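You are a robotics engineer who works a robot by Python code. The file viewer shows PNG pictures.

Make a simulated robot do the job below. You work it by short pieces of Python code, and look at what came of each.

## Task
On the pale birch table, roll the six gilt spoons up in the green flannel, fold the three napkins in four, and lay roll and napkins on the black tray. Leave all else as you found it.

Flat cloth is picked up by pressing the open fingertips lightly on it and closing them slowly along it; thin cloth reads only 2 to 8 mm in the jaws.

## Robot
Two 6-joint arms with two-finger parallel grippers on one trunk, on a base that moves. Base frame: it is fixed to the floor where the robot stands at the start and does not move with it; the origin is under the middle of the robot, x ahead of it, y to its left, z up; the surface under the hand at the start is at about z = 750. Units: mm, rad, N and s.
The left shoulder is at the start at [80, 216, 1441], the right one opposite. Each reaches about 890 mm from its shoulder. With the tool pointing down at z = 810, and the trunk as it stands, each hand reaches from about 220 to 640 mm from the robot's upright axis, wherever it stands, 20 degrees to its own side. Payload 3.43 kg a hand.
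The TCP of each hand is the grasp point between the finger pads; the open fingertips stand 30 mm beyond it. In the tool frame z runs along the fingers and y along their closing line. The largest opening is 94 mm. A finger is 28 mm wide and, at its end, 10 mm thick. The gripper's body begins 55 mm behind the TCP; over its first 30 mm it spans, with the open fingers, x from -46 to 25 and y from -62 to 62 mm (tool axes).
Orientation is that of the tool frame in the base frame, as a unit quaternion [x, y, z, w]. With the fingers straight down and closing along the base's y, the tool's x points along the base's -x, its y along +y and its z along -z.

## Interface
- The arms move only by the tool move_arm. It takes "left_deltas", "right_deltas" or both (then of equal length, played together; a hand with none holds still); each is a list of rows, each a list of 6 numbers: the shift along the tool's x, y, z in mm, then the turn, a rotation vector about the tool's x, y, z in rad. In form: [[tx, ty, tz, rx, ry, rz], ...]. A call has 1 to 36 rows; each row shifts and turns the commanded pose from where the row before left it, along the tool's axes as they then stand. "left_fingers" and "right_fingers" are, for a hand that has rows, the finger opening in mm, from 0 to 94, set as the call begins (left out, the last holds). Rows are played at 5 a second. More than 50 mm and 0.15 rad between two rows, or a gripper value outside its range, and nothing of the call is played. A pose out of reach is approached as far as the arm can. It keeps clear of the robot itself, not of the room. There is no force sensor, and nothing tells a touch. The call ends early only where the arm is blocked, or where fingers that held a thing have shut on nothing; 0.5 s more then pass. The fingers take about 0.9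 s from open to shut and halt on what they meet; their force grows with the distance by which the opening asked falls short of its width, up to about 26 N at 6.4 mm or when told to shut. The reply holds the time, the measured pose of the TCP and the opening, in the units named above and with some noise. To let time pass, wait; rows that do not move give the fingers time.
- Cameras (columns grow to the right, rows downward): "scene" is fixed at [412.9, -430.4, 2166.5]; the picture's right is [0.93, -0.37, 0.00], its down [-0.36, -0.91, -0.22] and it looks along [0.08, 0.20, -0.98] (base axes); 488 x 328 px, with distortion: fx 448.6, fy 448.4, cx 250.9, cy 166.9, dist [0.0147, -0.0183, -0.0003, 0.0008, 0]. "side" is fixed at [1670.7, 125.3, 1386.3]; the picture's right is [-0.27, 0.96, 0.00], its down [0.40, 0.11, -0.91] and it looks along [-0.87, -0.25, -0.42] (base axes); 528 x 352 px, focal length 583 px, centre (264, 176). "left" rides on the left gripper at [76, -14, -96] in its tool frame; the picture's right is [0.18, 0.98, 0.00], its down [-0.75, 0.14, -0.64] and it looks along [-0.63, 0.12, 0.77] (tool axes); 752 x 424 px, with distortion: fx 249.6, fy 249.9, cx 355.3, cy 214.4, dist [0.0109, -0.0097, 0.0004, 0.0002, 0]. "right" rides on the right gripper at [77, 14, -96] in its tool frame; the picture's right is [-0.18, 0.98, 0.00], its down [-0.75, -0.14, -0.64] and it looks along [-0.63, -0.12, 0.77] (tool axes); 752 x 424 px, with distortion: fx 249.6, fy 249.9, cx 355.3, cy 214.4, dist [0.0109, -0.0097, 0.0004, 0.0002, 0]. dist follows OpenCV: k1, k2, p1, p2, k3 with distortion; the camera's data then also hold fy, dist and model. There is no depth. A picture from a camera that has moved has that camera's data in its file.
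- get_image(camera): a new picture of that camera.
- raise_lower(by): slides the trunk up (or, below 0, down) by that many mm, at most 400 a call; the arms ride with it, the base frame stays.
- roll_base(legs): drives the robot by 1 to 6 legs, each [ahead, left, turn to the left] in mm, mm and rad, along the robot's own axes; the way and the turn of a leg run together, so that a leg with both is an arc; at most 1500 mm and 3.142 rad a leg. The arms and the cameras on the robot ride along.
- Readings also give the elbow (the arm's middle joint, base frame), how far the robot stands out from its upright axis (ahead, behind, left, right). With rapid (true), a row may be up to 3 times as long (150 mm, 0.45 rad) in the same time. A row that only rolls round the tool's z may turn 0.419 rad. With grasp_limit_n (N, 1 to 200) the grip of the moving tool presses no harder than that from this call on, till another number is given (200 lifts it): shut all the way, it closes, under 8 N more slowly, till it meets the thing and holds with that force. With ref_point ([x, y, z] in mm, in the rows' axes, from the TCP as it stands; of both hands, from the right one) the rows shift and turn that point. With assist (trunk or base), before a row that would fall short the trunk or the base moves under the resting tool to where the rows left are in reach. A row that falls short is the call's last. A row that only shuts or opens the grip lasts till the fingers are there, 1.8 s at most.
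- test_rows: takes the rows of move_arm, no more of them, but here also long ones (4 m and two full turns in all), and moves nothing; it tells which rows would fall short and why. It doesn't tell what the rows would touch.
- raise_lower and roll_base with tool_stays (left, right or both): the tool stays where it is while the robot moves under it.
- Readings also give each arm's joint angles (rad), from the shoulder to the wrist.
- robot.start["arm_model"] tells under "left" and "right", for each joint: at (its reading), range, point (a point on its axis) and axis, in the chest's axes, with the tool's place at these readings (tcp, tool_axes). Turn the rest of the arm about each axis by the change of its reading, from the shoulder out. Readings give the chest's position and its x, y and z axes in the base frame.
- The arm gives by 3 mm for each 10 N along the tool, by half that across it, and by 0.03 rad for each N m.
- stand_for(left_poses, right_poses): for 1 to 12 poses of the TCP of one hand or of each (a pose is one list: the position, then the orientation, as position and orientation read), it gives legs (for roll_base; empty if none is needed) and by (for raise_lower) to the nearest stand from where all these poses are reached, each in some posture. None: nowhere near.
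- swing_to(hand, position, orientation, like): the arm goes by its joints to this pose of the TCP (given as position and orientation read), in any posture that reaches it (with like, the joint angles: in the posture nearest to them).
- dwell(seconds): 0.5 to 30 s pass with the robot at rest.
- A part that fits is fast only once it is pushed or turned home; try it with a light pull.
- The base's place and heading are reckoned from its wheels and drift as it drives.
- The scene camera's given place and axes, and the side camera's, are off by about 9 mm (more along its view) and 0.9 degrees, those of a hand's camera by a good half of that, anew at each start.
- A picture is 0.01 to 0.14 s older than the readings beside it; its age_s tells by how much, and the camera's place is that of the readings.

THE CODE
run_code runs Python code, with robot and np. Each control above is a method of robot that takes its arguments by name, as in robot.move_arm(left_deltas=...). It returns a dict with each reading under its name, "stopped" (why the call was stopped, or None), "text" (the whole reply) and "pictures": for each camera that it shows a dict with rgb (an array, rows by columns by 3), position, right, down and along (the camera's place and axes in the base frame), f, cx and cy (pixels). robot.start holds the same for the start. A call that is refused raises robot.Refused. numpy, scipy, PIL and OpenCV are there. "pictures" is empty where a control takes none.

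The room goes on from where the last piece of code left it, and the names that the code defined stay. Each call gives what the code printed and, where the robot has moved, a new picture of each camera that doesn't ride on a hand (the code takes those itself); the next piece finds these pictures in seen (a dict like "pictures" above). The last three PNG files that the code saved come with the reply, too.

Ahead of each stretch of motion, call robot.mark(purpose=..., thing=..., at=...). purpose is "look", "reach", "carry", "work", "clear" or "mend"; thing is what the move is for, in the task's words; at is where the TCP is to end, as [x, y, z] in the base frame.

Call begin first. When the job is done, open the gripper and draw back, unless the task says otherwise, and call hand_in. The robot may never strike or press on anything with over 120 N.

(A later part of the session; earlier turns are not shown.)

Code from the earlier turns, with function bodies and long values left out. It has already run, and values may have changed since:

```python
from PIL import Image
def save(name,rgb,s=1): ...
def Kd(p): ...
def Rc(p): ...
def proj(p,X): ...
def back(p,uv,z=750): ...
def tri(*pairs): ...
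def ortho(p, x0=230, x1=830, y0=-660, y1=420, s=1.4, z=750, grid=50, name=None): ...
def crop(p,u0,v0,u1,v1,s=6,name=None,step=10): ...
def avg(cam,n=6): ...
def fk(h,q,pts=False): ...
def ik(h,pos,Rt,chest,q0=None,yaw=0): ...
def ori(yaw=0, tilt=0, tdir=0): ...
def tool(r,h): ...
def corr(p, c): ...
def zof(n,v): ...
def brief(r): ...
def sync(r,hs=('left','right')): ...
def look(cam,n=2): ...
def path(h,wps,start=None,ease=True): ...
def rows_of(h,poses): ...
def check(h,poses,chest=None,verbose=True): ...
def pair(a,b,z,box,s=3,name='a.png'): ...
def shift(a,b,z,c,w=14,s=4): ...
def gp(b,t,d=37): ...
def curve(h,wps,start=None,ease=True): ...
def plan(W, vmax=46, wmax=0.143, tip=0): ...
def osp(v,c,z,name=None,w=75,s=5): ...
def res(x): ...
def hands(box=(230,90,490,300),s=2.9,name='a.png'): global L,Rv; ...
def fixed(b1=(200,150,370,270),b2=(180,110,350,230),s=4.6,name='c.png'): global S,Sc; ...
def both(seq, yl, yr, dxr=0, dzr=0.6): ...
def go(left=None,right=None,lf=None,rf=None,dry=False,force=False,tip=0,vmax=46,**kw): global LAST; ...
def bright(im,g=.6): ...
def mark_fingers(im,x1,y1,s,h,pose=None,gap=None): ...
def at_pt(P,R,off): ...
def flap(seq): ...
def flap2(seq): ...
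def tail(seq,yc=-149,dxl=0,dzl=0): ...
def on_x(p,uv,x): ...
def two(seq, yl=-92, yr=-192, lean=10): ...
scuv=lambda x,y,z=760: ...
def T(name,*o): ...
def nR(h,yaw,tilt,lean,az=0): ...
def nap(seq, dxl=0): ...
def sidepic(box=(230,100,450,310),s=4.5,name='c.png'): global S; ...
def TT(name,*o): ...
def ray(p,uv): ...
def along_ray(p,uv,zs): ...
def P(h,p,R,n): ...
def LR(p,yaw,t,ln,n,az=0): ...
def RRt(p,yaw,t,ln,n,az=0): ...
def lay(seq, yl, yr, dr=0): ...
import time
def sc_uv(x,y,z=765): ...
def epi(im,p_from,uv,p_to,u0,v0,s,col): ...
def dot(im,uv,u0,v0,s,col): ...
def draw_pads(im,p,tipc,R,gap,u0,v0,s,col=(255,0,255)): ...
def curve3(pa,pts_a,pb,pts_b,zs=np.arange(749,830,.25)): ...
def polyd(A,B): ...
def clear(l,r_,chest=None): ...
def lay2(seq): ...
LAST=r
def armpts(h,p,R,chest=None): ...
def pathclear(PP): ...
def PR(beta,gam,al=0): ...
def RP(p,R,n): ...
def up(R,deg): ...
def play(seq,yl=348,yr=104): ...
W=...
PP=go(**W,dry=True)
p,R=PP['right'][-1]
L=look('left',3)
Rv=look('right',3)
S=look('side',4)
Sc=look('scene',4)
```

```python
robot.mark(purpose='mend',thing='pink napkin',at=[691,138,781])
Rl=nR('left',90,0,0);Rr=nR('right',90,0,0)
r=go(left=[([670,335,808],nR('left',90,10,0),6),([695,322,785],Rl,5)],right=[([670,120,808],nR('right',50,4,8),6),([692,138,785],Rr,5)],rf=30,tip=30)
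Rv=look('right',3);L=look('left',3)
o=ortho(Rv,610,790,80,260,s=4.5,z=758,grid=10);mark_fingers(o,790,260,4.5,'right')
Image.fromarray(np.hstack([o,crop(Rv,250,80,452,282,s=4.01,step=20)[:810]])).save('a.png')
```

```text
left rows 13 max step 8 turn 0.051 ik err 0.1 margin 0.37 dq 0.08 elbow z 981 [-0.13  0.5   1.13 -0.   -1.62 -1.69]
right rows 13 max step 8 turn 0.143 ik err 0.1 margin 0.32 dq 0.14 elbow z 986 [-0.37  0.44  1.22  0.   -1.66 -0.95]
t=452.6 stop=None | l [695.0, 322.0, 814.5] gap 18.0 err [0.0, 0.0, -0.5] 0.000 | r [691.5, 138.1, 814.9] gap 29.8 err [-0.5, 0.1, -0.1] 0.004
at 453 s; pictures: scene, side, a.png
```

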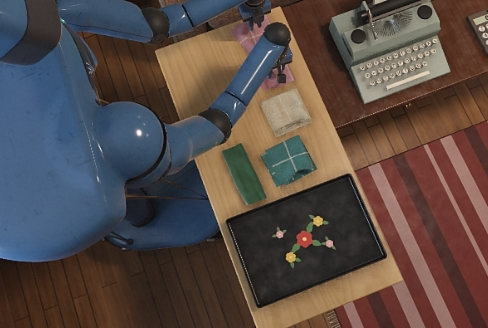

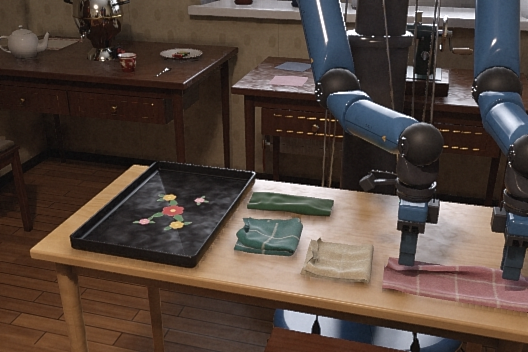

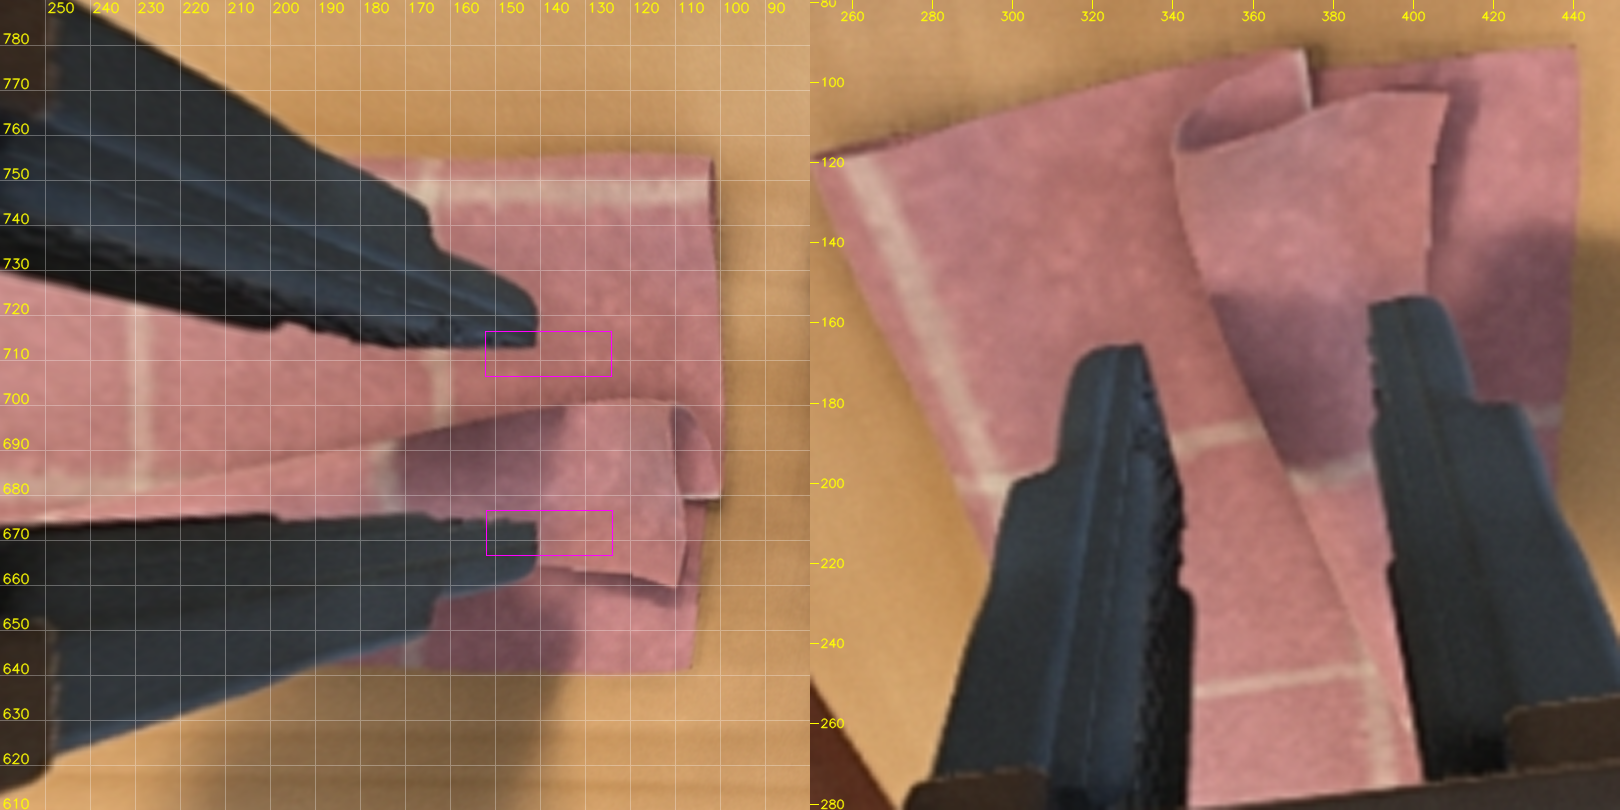

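```python
r=go(left=[([695,322,751.5],Rl,3)],right=[([692,136,751.3],Rr,3)],tip=30)
r=go(left=[([716,322,751.5],Rl,4)],right=[([693.5,136,751.3],Rr,4)],rf=75,tip=30)
robot.mark(purpose='clear',thing='pink napkin',at=[690,130,830])
r=go(left=[([716,322,765],Rl,1),([708,322,800],Rl,2)],right=[([693,136,765],Rr,1),([686,128,800],Rr,2)],tip=30)
Rv=look('right',3);L=look('left',3);S=look('side',4)
Image.fromarray(np.hstack([ortho(L,600,800,200,390,s=4,z=753,grid=20),ortho(Rv,600,800,80,270,s=4,z=753,grid=20)])).save('a.png')
Image.fromarray(crop(bright(S['rgb'],.8),350,220,528,325,s=6,step=20)).save('c.png')
```

```text
t=453.6 stop=None | l [694.1, 322.1, 781.7] gap 18.0 err [-0.9, 0.1, 0.2] 0.003 | r [691.3, 136.2, 782.0] gap 29.8 err [-0.7, 0.2, 0.7] 0.002
t=454.7 stop=None | l [715.3, 321.5, 781.7] gap 18.0 err [-0.7, -0.5, 0.2] 0.000 | r [692.8, 136.1, 781.9] gap 74.8 err [-0.7, 0.1, 0.6] 0.002
t=455.8 stop=None | l [707.6, 322.0, 830.2] gap 18.0 err [-0.4, 0.0, 0.2] 0.003 | r [685.1, 128.0, 829.9] gap 75.2 err [-0.9, 0.0, -0.1] 0.002
at 456 s; pictures: scene, side, a.png, c.png
```

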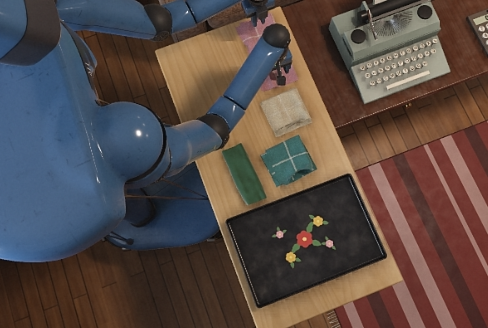

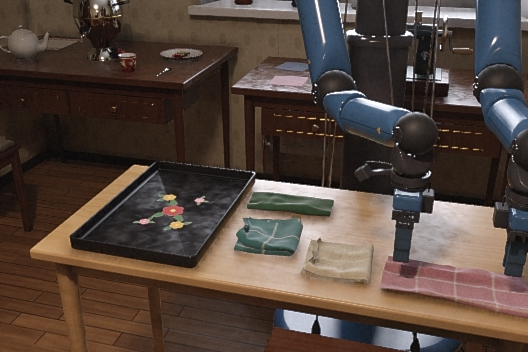

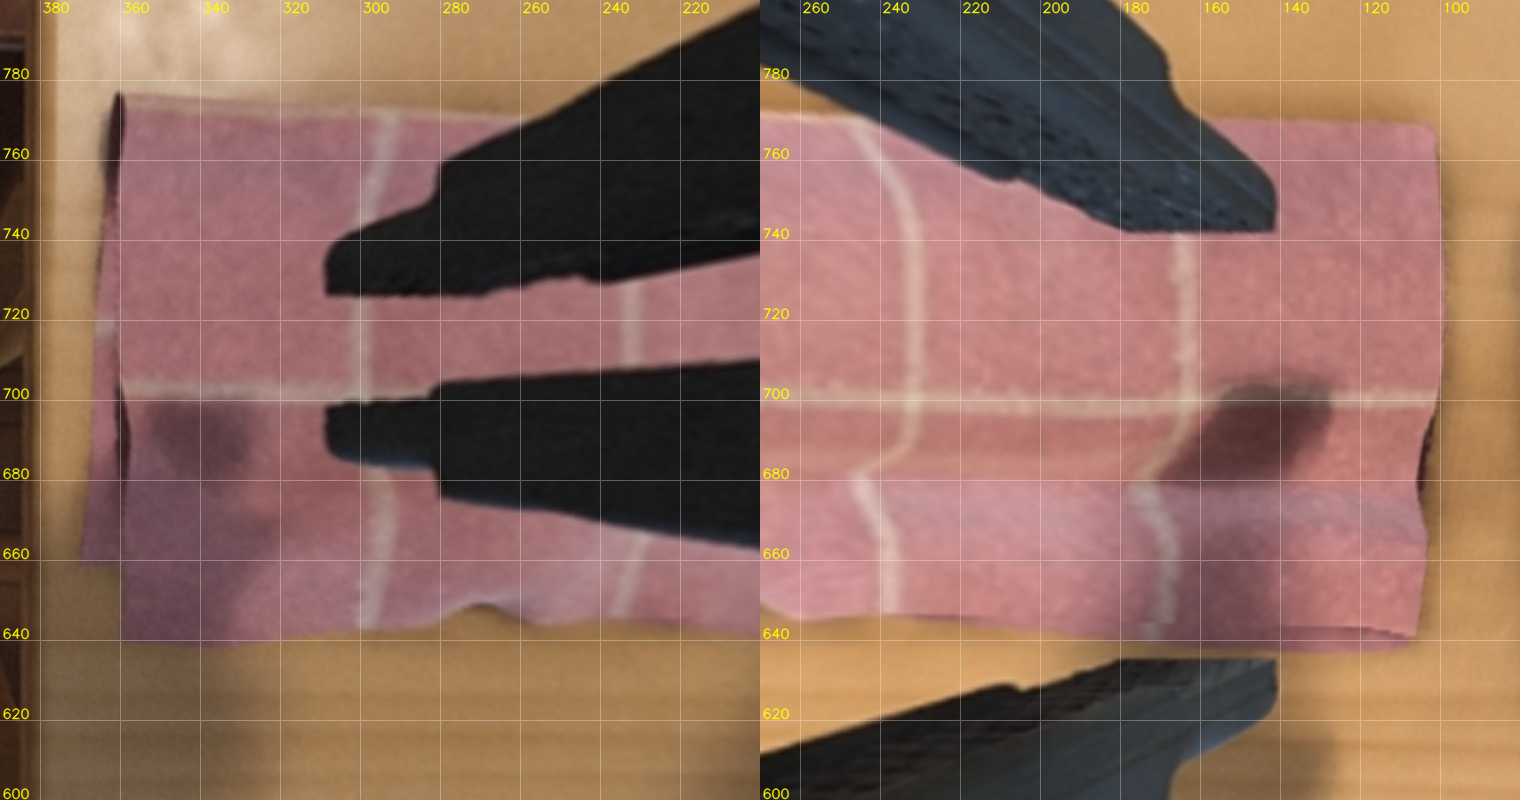

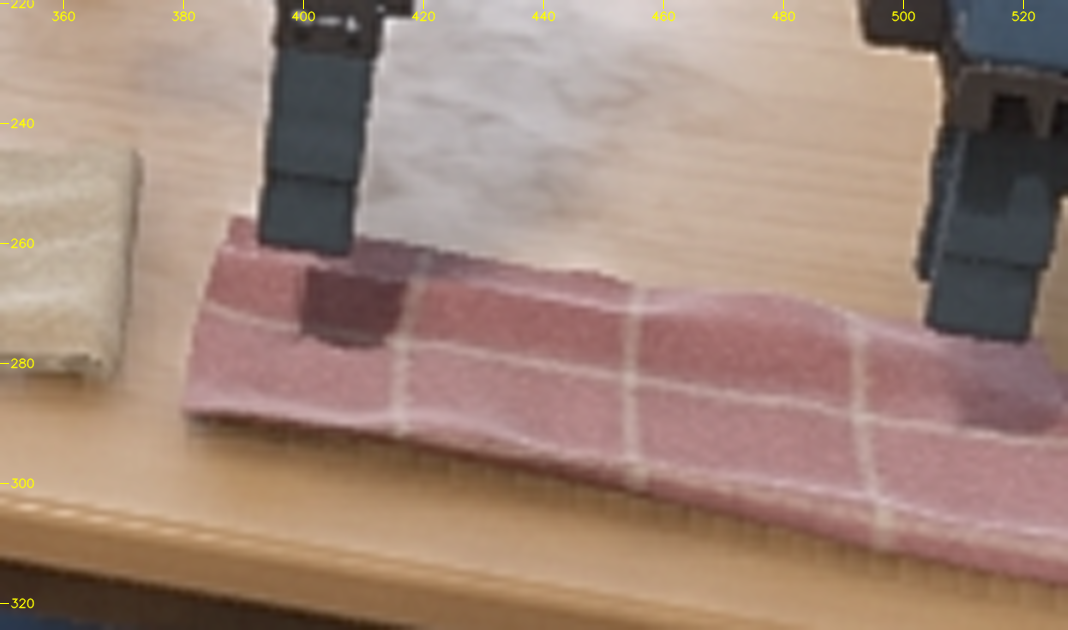

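```python
ch=np.array(LAST['chest position'])
for dz in (0,-50,-70):
    print('dz',dz)
    for h,p,R in [('left',[706,352,750],ori(0,3,-90)),('left',[706,305,812],ori(0,2,-90)),('left',[706,272,836],ori(0,8,90)),('left',[706,232,841],ori(0,22,90)),('left',[704,142,769],ori(0,42,90)),('left',[704,142,769],ori(0,34,90)),('left',[700,110,810],ori(0,22,90)),('right',[700,228,750],ori(0,3,-90)),('right',[690,200,880],ori(20,22,0))]:
        A_,e,m=armpts(h,np.array(p)-R[:,2]*30,R,ch+[0,0,dz]);print(' ',h,p,'err %.1f margin %.2f'%(e,m),'sh-wr %.0f'%np.linalg.norm(A_[0]-A_[2]))
```

```text
dz 0
  left [706, 352, 750] err 0.0 margin 0.55 sh-wr 648
  left [706, 305, 812] err 0.0 margin 0.32 sh-wr 610
  left [706, 272, 836] err 0.2 margin 0.25 sh-wr 598
  left [706, 232, 841] err 0.0 margin 0.24 sh-wr 614
  left [704, 142, 769] err 36.0 margin 0.40 sh-wr 718
  left [704, 142, 769] err 15.9 margin 0.40 sh-wr 697
  left [700, 110, 810] err 0.0 margin 0.36 sh-wr 658
  right [700, 228, 750] err 0.0 margin 0.42 sh-wr 679
  right [690, 200, 880] err 0.0 margin 0.34 sh-wr 539
dz -50
  left [706, 352, 750] err 0.0 margin 0.37 sh-wr 622
  left [706, 305, 812] err 0.0 margin 0.17 sh-wr 588
  left [706, 272, 836] err 0.1 margin 0.10 sh-wr 577
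  left [706, 232, 841] err 0.0 margin 0.10 sh-wr 592
  left [704, 142, 769] err 54.1 margin 0.27 sh-wr 692
  left [704, 142, 769] err 0.0 margin 0.36 sh-wr 672
  left [700, 110, 810] err 0.0 margin 0.19 sh-wr 635
  right [700, 228, 750] err 0.0 margin 0.46 sh-wr 654
  right [690, 200, 880] err 0.0 margin 0.21 sh-wr 518
dz -70
  left [706, 352, 750] err 0.0 margin 0.30 sh-wr 613
  left [706, 305, 812] err 0.0 margin 0.11 sh-wr 580
  left [706, 272, 836] err 0.1 margin 0.05 sh-wr 570
  left [706, 232, 841] err 0.0 margin 0.05 sh-wr 585
  left [704, 142, 769] err 0.0 margin 0.33 sh-wr 682
  left [704, 142, 769] err 0.1 margin 0.28 sh-wr 662
  left [700, 110, 810] err 0.0 margin 0.13 sh-wr 627
  right [700, 228, 750] err 0.0 margin 0.38 sh-wr 645
  right [690, 200, 880] err 0.0 margin 0.16 sh-wr 511
at 456 s; pictures: none, as the robot has not moved
```

```python
robot.mark(purpose='reach',thing='pink napkin',at=[708,352,808])
W=dict(left=[([708,340,822],nR('left',45,0,0),6),([710,351,833],ori(-2,2,-92),6)],right=[([640,30,860],nR('right',55,10,0),6),([590,-120,895],nR('right',20,18,0),6)],tip=30)
r=go(**W,lf=38,rf=44)
r=robot.raise_lower(by=-55);LAST=r;sync(r);brief(r);print(r['chest position'])
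L=look('left',4)
o=ortho(L,620,800,280,400,s=5,z=752,grid=10);mark_fingers(o,800,400,5,'left')
Image.fromarray(np.hstack([o,crop(L,260,40,460,265,s=4,step=20)])).save('a.png')
```

```text
left rows 13 max step 5 turn 0.141 ik err 0.1 margin 0.27 dq 0.14 elbow z 1049 [-0.07  0.57  1.16  0.03 -1.73 -0.21]
right rows 13 max step 31 turn 0.118 ik err 0.2 margin 0.12 dq 0.12 elbow z 977 [ 0.1  -0.23  2.37 -0.05 -1.82 -0.22]
t=458.7 stop=None | l [709.6, 352.1, 862.6] gap 38.0 err [-0.4, 0.1, -0.4] 0.008 | r [579.5, -119.9, 923.8] gap 44.2 err [-1.2, 0.1, 0.3] 0.002
t=460.0 stop=None | l [710.1, 352.0, 808.4] gap 38.0 err [0.0, 0.0, 0.0] 0.000 | r [579.5, -119.4, 868.8] gap 44.2 err [0.0, 0.0, 0.0] 0.000
[149.0, 33.0, 1286.3]
at 460 s; pictures: scene, side, a.png
```

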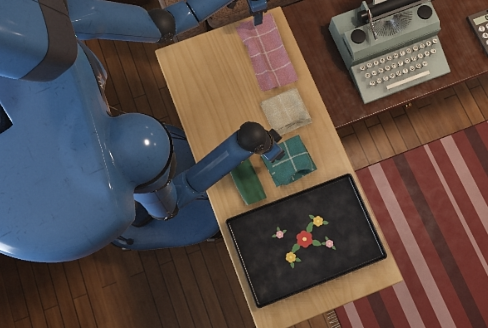

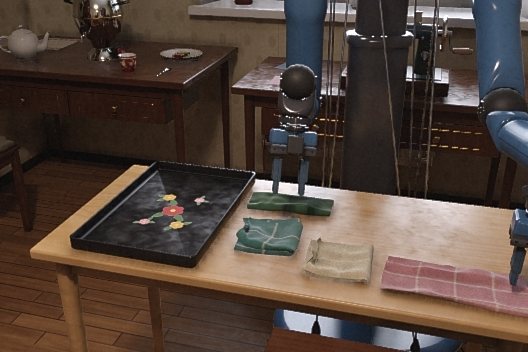

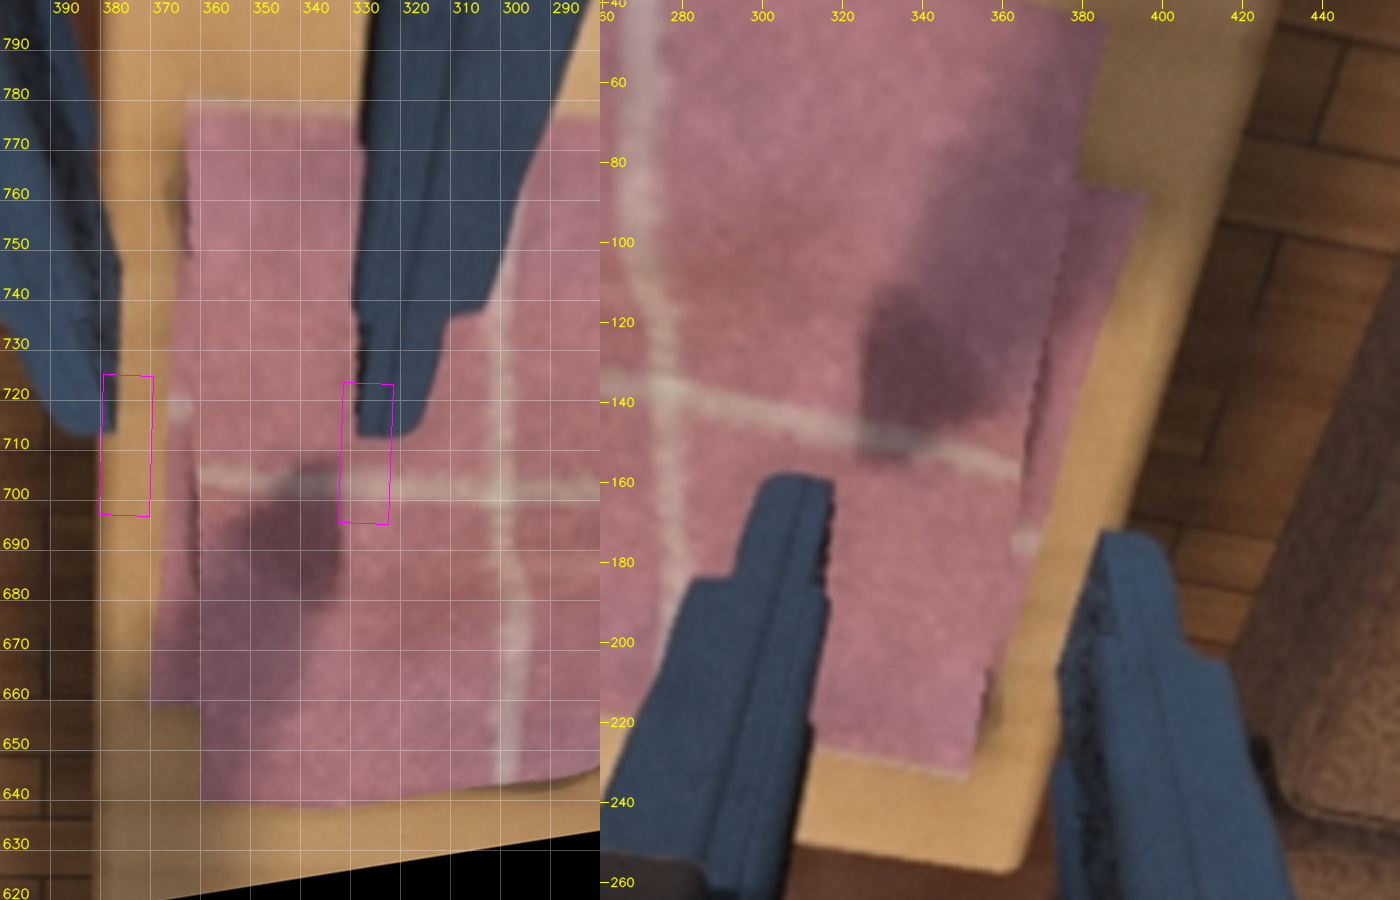

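```python
def o2(t,d=-92): return ori(-2,t,d)
r=go(left=[([710,351.5,749.7],o2(2),3)],tip=30)
r=go(left=[([709.8,346.5,749.7],o2(3),4)],lf=27,tip=30,grasp_limit_n=7.5)
L=look('left',3);a=crop(L,260,60,440,260,s=4,step=20)
r=go(left=[([709.6,341,749.8],o2(4.4),3)],lf=15,tip=30,grasp_limit_n=7.5)
L=look('left',3);b=crop(L,260,60,440,260,s=4,step=20)
Image.fromarray(np.hstack([a,b])).save('a.png')
```

```text
t=460.9 stop=None | l [709.6, 352.5, 780.8] gap 38.0 err [-0.4, -0.0, 1.1] 0.005 | r [578.7, -119.8, 868.9] gap 44.2 err [-0.8, -0.4, 0.1] 0.002
t=462.3 stop=None | l [710.0, 349.3, 780.9] gap 25.5 err [0.1, 1.2, 1.2] 0.010 | r [579.1, -119.4, 868.7] gap 44.2 err [-0.4, 0.0, -0.1] 0.000
t=463.4 stop=None | l [709.8, 344.8, 780.9] gap 14.2 err [0.1, 1.5, 1.2] 0.015 | r [579.1, -119.5, 868.7] gap 44.2 err [-0.4, -0.1, -0.1] 0.000
at 463 s; pictures: scene, side, a.png
```

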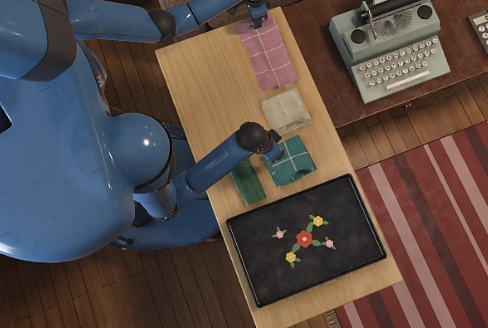

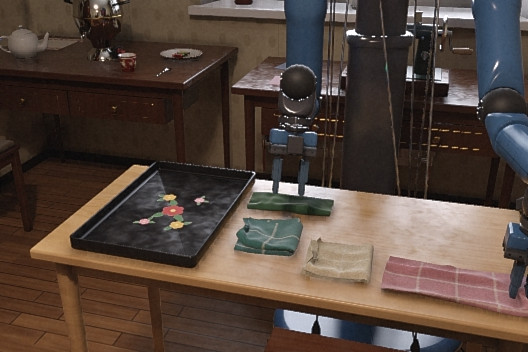

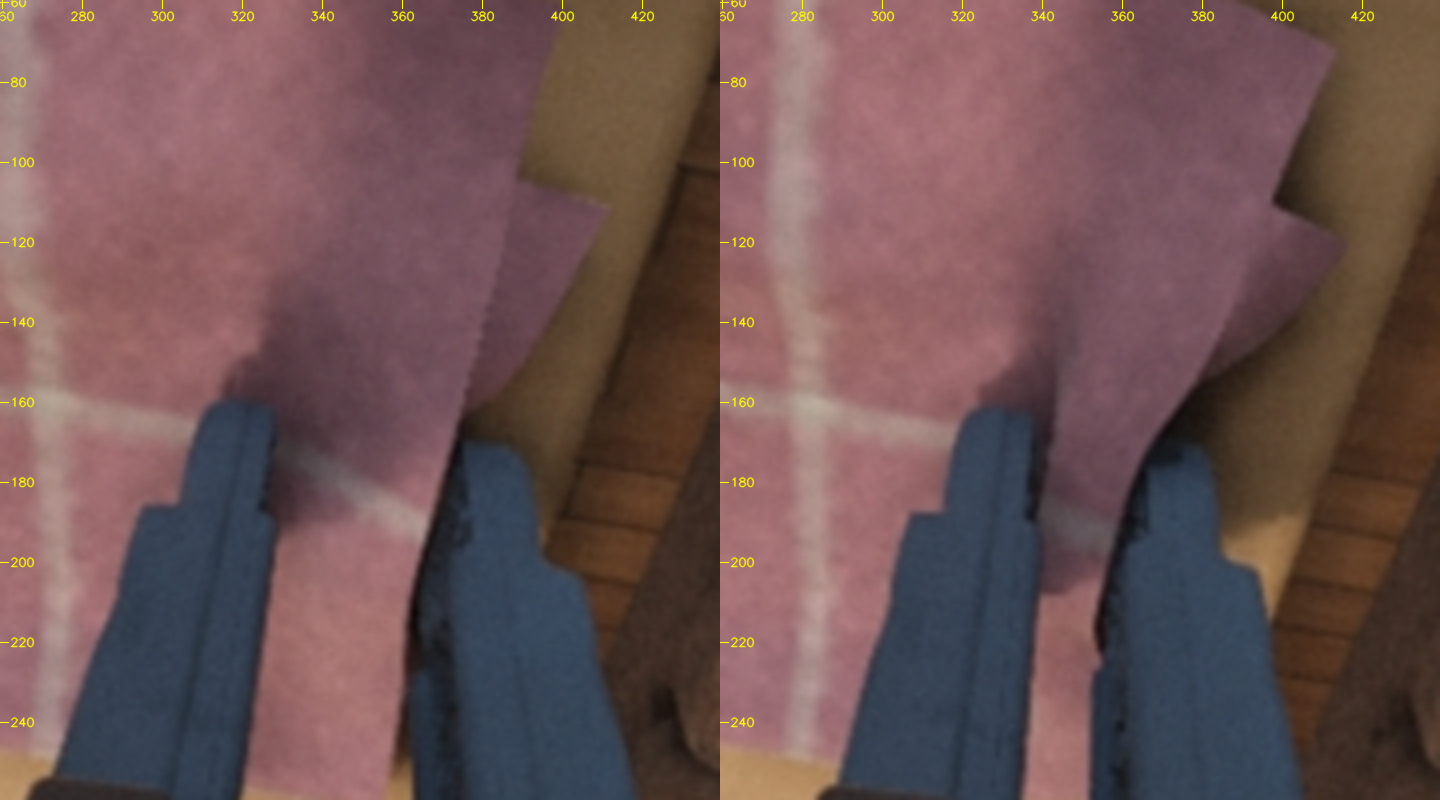

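```python
r=go(left=[([709.4,336,750.1],o2(6),4)],lf=0,tip=30,grasp_limit_n=7.5)
robot.mark(purpose='work',thing='pink napkin',at=[708,305,842])
r=go(left=[([709,328,770],o2(6),2),([708,305,812],o2(2),3)],tip=30)
L=look('left',3);Image.fromarray(crop(L,230,20,470,270,s=3.5,step=20)).save('a.png');sidepic(box=(360,200,528,325),s=6)
```

```text
t=464.5 stop=None | l [709.6, 340.0, 781.0] gap 4.8 err [0.1, 0.9, 1.1] 0.011 | r [579.2, -119.4, 868.6] gap 44.2 err [-0.3, 0.0, -0.2] 0.000
t=465.9 stop=None | l [707.6, 306.6, 841.3] gap 3.8 err [-0.4, 0.6, -0.7] 0.005 | r [579.5, -119.5, 868.5] gap 44.2 err [0.0, -0.1, -0.3] 0.000
at 466 s; pictures: scene, side, a.png, c.png
```

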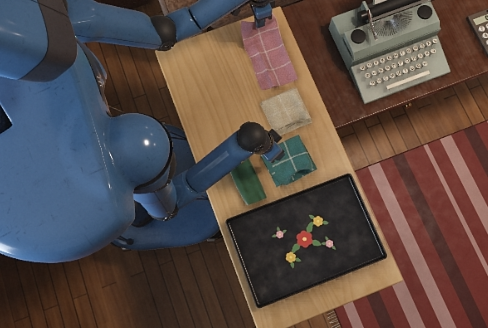

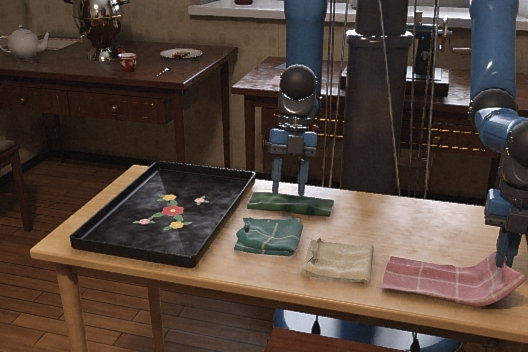

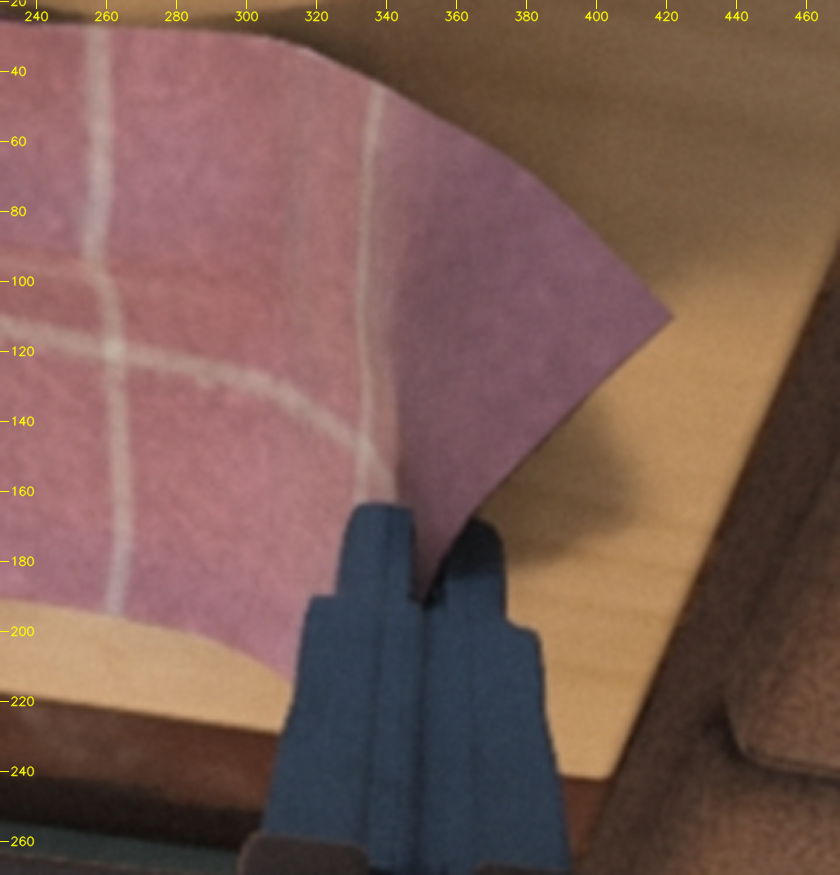

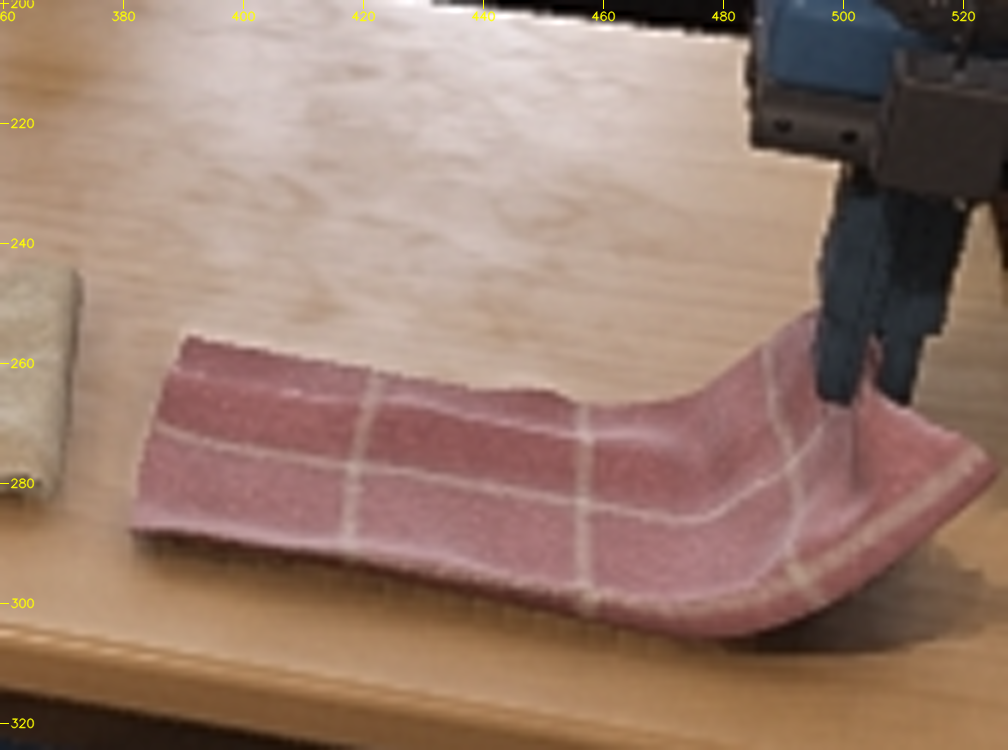

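```python
robot.mark(purpose='work',thing='pink napkin',at=[706,120,795])
r=go(left=[([707.5,272,835],o2(8,88),3),([707,232,841],o2(20,88),3),([706.5,193,828],o2(30,88),3),([706,162,804],o2(35,88),3),([706,141,779],o2(36,88),3)],tip=30)
L=look('left',3);Image.fromarray(crop(L,190,0,470,280,s=3,step=20)).save('a.png')
fixed(b1=(350,200,490,310),b2=(220,10,330,120),s=6)
ortho(Sc,600,800,70,290,s=3.5,z=758,grid=20,name='b.png');
```

```text
left rows 15 max step 18 turn 0.073 ik err 0.2 margin 0.09 dq 0.10 elbow z 997 [-0.7   0.77  0.65 -0.57 -1.69  0.43]
t=469.3 stop=None | l [705.1, 123.5, 800.8] gap 3.2 err [-0.3, 0.1, -2.5] 0.005 | r [579.6, -119.5, 868.4] gap 44.2 err [0.1, -0.1, -0.4] 0.000
at 469 s; pictures: scene, side, a.png, c.png, b.png
```

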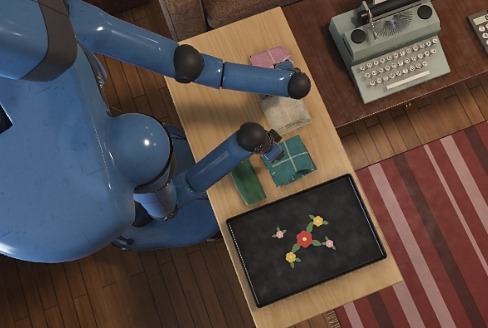

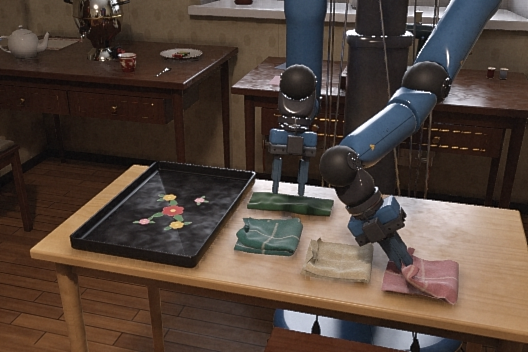

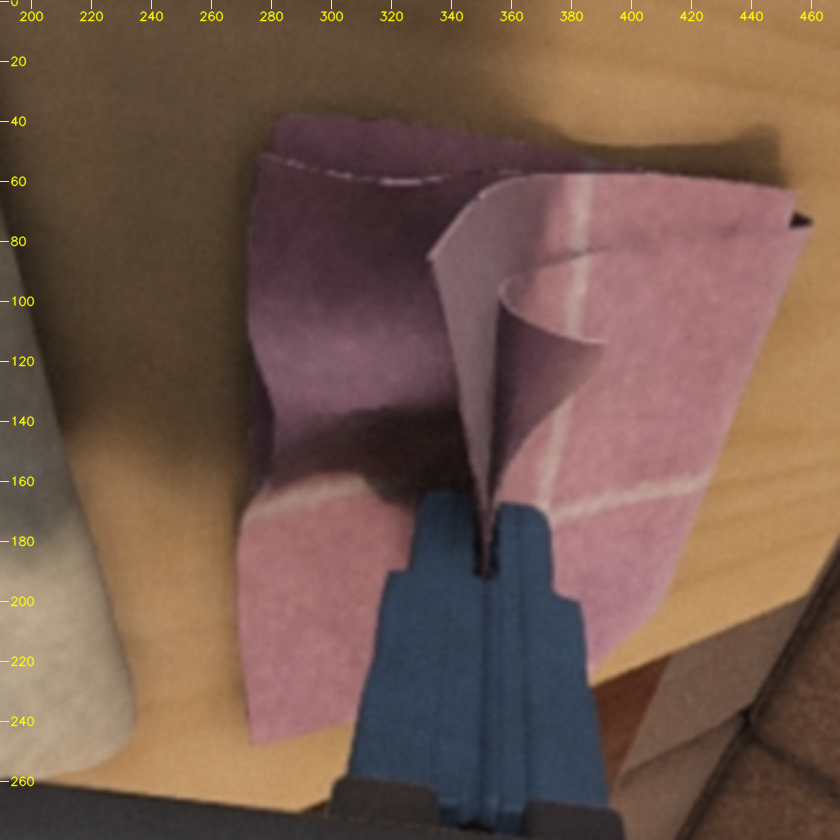

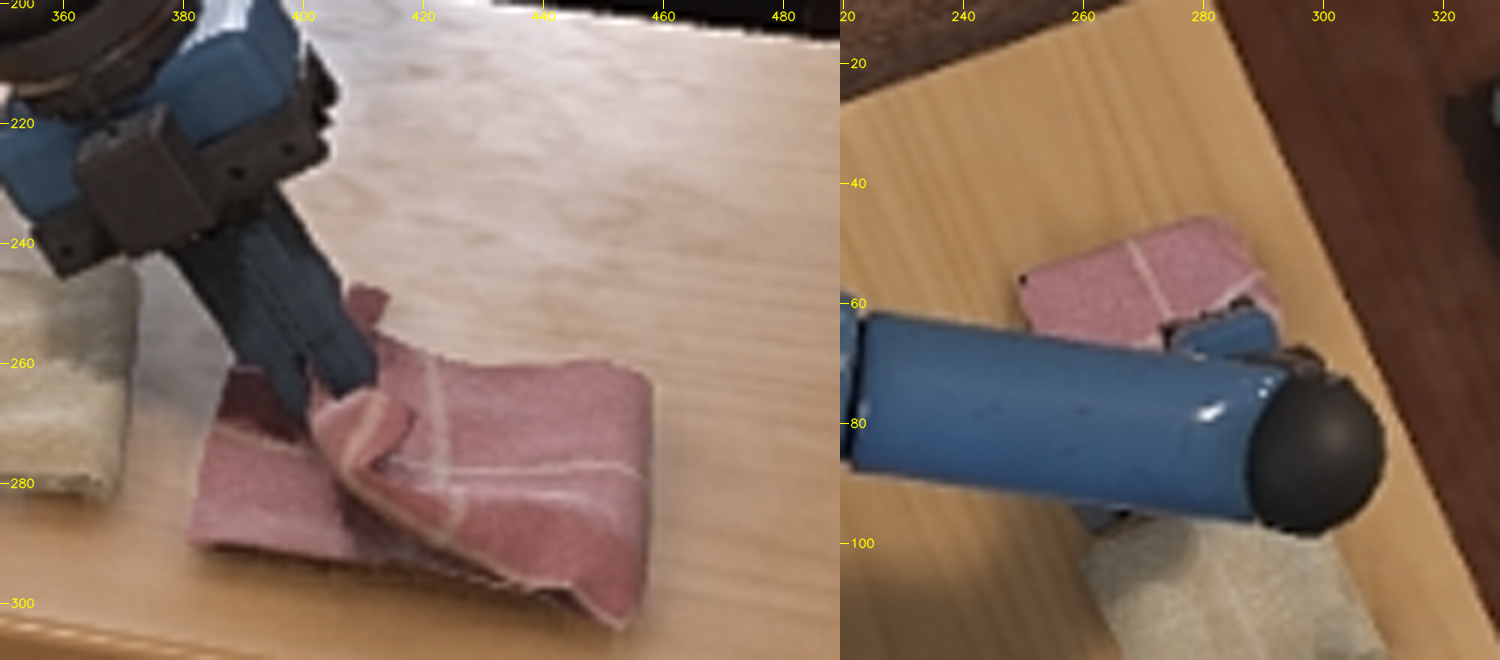

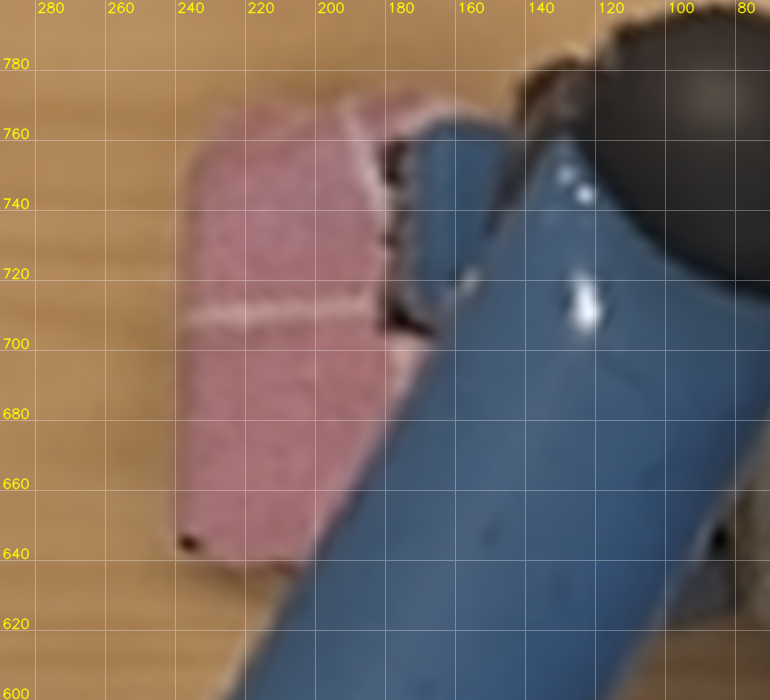

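```python
r=go(left=[([706,131,771],o2(35,88),2)],tip=30)
robot.mark(purpose='clear',thing='pink napkin',at=[700,85,840])
r=go(left=[([706,130,772],o2(35,88),2)],lf=18,tip=30,grasp_limit_n=200)
r=go(left=[([705,110,783],o2(31,88),3),([698,98,814],o2(22,88),3)],tip=30)
L=look('left',3);Image.fromarray(crop(L,250,0,500,250,s=3.5,step=20)).save('a.png')
sidepic(box=(365,225,475,315),s=9)
```

```text
t=470.1 stop=None | l [704.8, 114.0, 793.8] gap 3.2 err [-0.6, 0.2, -1.8] 0.004 | r [579.6, -119.6, 868.4] gap 44.2 err [0.1, -0.2, -0.4] 0.000
t=471.2 stop=None | l [705.0, 113.1, 794.9] gap 18.2 err [-0.4, 0.3, -1.7] 0.003 | r [579.6, -119.5, 868.4] gap 44.2 err [0.1, -0.1, -0.4] 0.000
left rows 6 max step 15 turn 0.068 ik err 0.2 margin 0.17 dq 0.14 elbow z 1031 [-0.7   0.69  1.   -0.36 -1.83  0.34]
t=472.7 stop=None | l [697.3, 86.8, 840.5] gap 18.2 err [-0.3, 0.0, -1.3] 0.005 | r [579.6, -119.6, 868.4] gap 44.2 err [0.1, -0.2, -0.4] 0.000
at 473 s; pictures: scene, side, a.png, c.png
```

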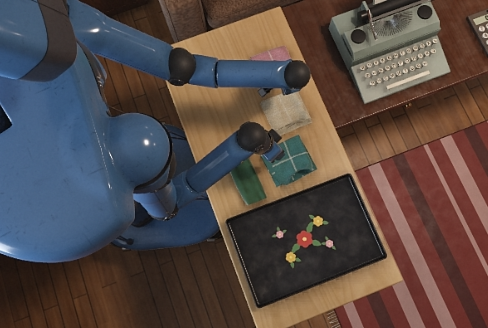

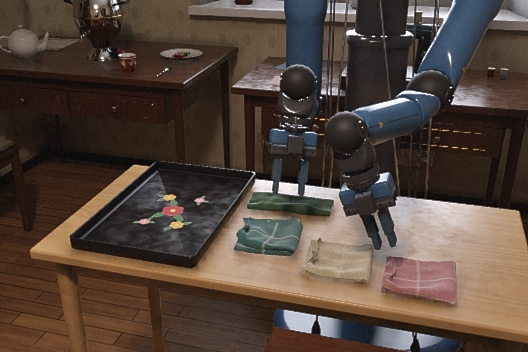

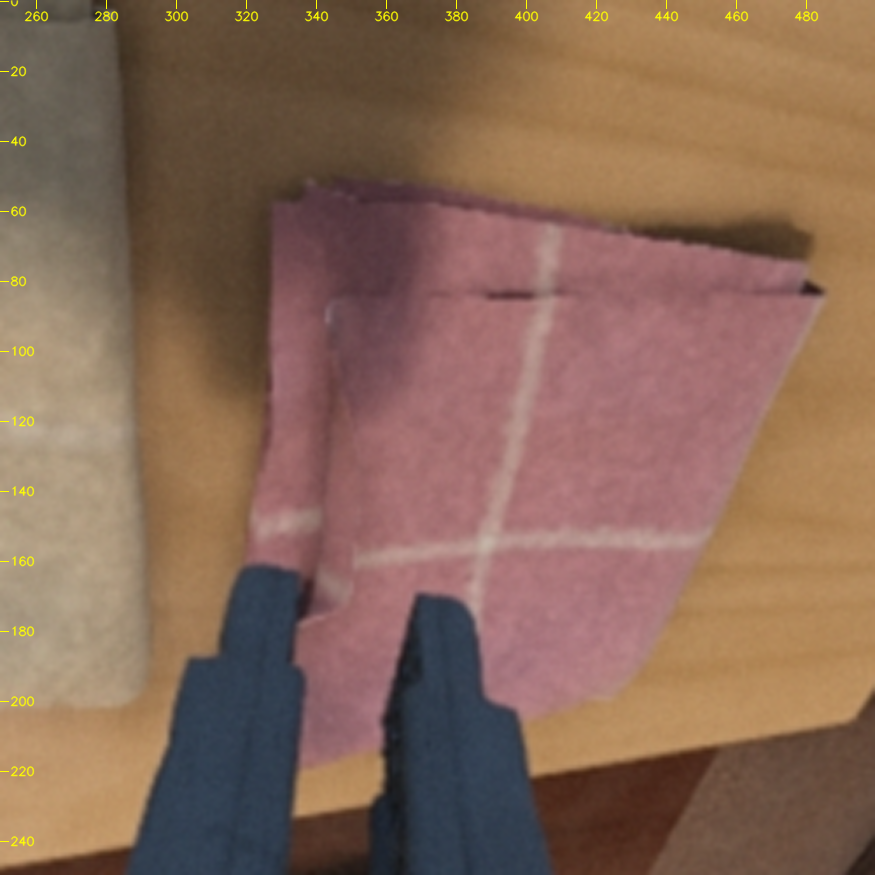

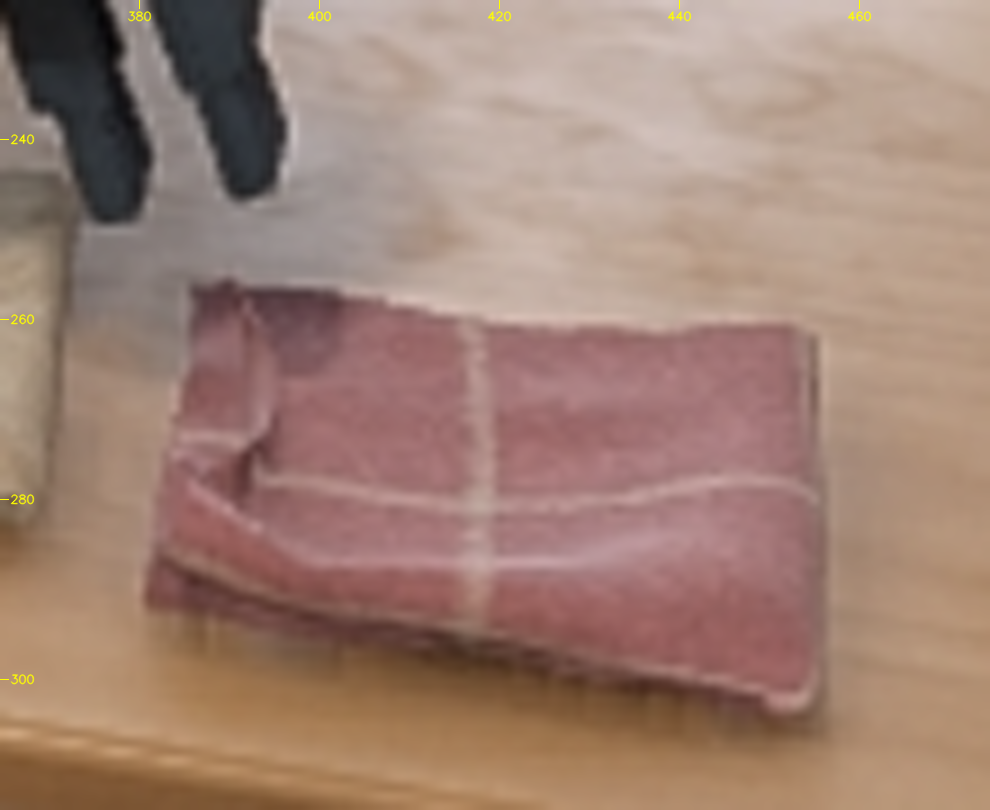

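```python
robot.mark(purpose='reach',thing='pink napkin',at=[704,222,815])
W=dict(left=[([660,240,840],ori(0,14,40),5),([580,380,860],nR('left',0,18,0,14),5),([545,420,865],nR('left',0,20,0,20),4)],
       right=[([610,-60,865],nR('right',10,15,0),5),([680,130,835],ori(0,8,30),5),([704,221,788],ori(0,3.5,-90),4)],tip=30)
pathclear(go(**W,dry=True))
r=go(**W,rf=38,lf=60)
Rv=look('right',4);S=look('side',4)
o=ortho(Rv,620,800,160,280,s=5,z=758,grid=10);mark_fingers(o,800,280,5,'right')
Image.fromarray(np.hstack([o,crop(Rv,250,20,450,245,s=4,step=20)])).save('a.png')
```

```text
left rows 15 max step 39 turn 0.072 ik err 0.2 margin 0.12 dq 0.18 elbow z 925 [ 0.17  0.03  2.18  0.02 -1.86 -0.06]
right rows 15 max step 43 turn 0.054 ik err 2.7 margin 0.00 dq 0.21 elbow z 922 [-0.5   0.69  0.98 -0.05 -1.71  0.74]
15 rows: every row is in reach
[191, 221, 263, 274, 275, 268, 255, 250]
left rows 15 max step 39 turn 0.072 ik err 0.2 margin 0.12 dq 0.18 elbow z 925 [ 0.17  0.03  2.18  0.02 -1.86 -0.06]
right rows 15 max step 43 turn 0.054 ik err 2.7 margin 0.00 dq 0.21 elbow z 922 [-0.5   0.69  0.98 -0.05 -1.71  0.74]
t=476.2 stop=None | l [535.4, 416.4, 893.5] gap 59.5 err [0.0, -0.1, 0.3] 0.007 | r [704.2, 223.0, 818.4] gap 38.2 err [0.2, 0.2, 0.5] 0.005
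at 476 s; pictures: scene, side, a.png
```

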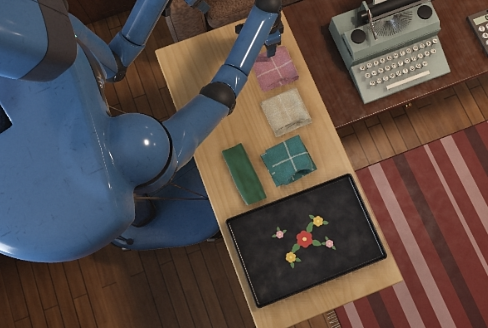

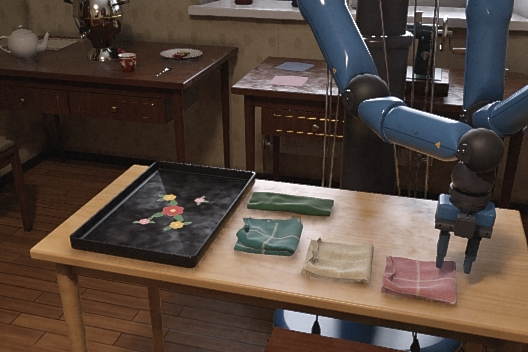

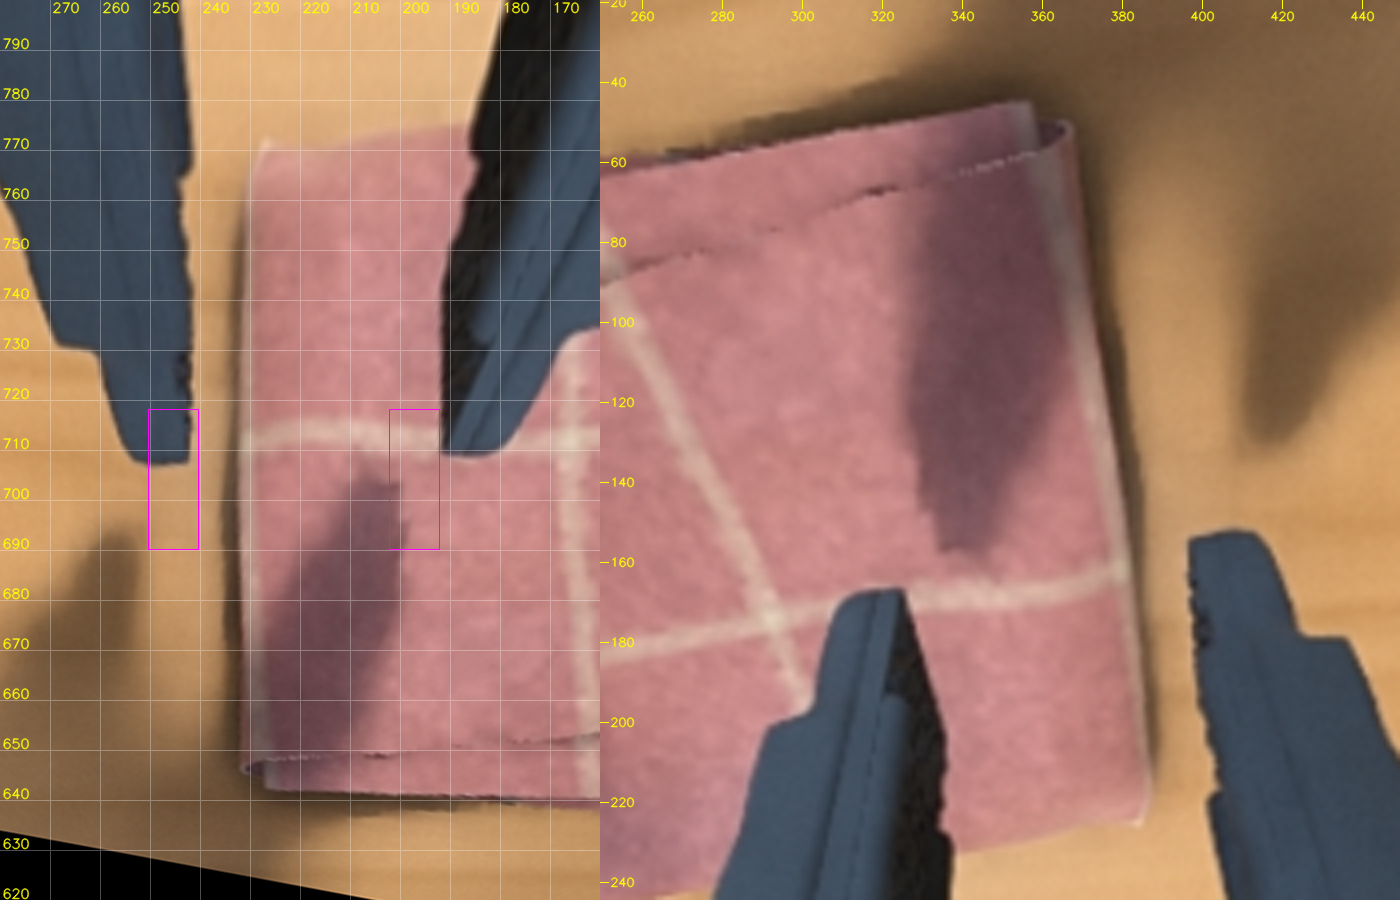

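```python
def scoop(x,yi,zi,g,t,yaw=0):
    R=ori(yaw,t,-90+yaw);c=np.array([x,yi,zi+10*np.sin(np.radians(max(0,-t)))])+R[:,1]*g/2
    return (c,R)
r=go(right=[scoop(706,200,752.4,38,3.5)+(3,)],tip=30)
r=go(right=[scoop(706,200,752.2,29,0)+(3,)],rf=29,tip=30,grasp_limit_n=7.5)
r=go(right=[scoop(706,200,752.2,22,-20)+(4,)],rf=22,tip=30)
Rv=look('right',3);S=look('side',4)
Image.fromarray(np.hstack([crop(Rv,260,40,460,265,s=4,step=20),crop(S,400,225,490,315,s=10,step=20)])).save('a.png')
```

```text
t=477.2 stop=None | l [535.7, 416.7, 893.4] gap 59.5 err [0.3, 0.2, 0.2] 0.007 | r [706.4, 221.2, 781.8] gap 38.2 err [0.4, 0.4, 0.6] 0.003
t=478.2 stop=None | l [535.6, 416.6, 893.4] gap 59.5 err [0.2, 0.1, 0.2] 0.007 | r [706.4, 214.5, 782.8] gap 29.2 err [0.4, 0.0, 0.6] 0.006
t=479.4 stop=None | l [535.7, 416.6, 893.4] gap 59.5 err [0.3, 0.1, 0.2] 0.007 | r [706.1, 200.1, 788.3] gap 20.5 err [0.1, 0.0, 0.7] 0.004
at 479 s; pictures: scene, side, a.png
```

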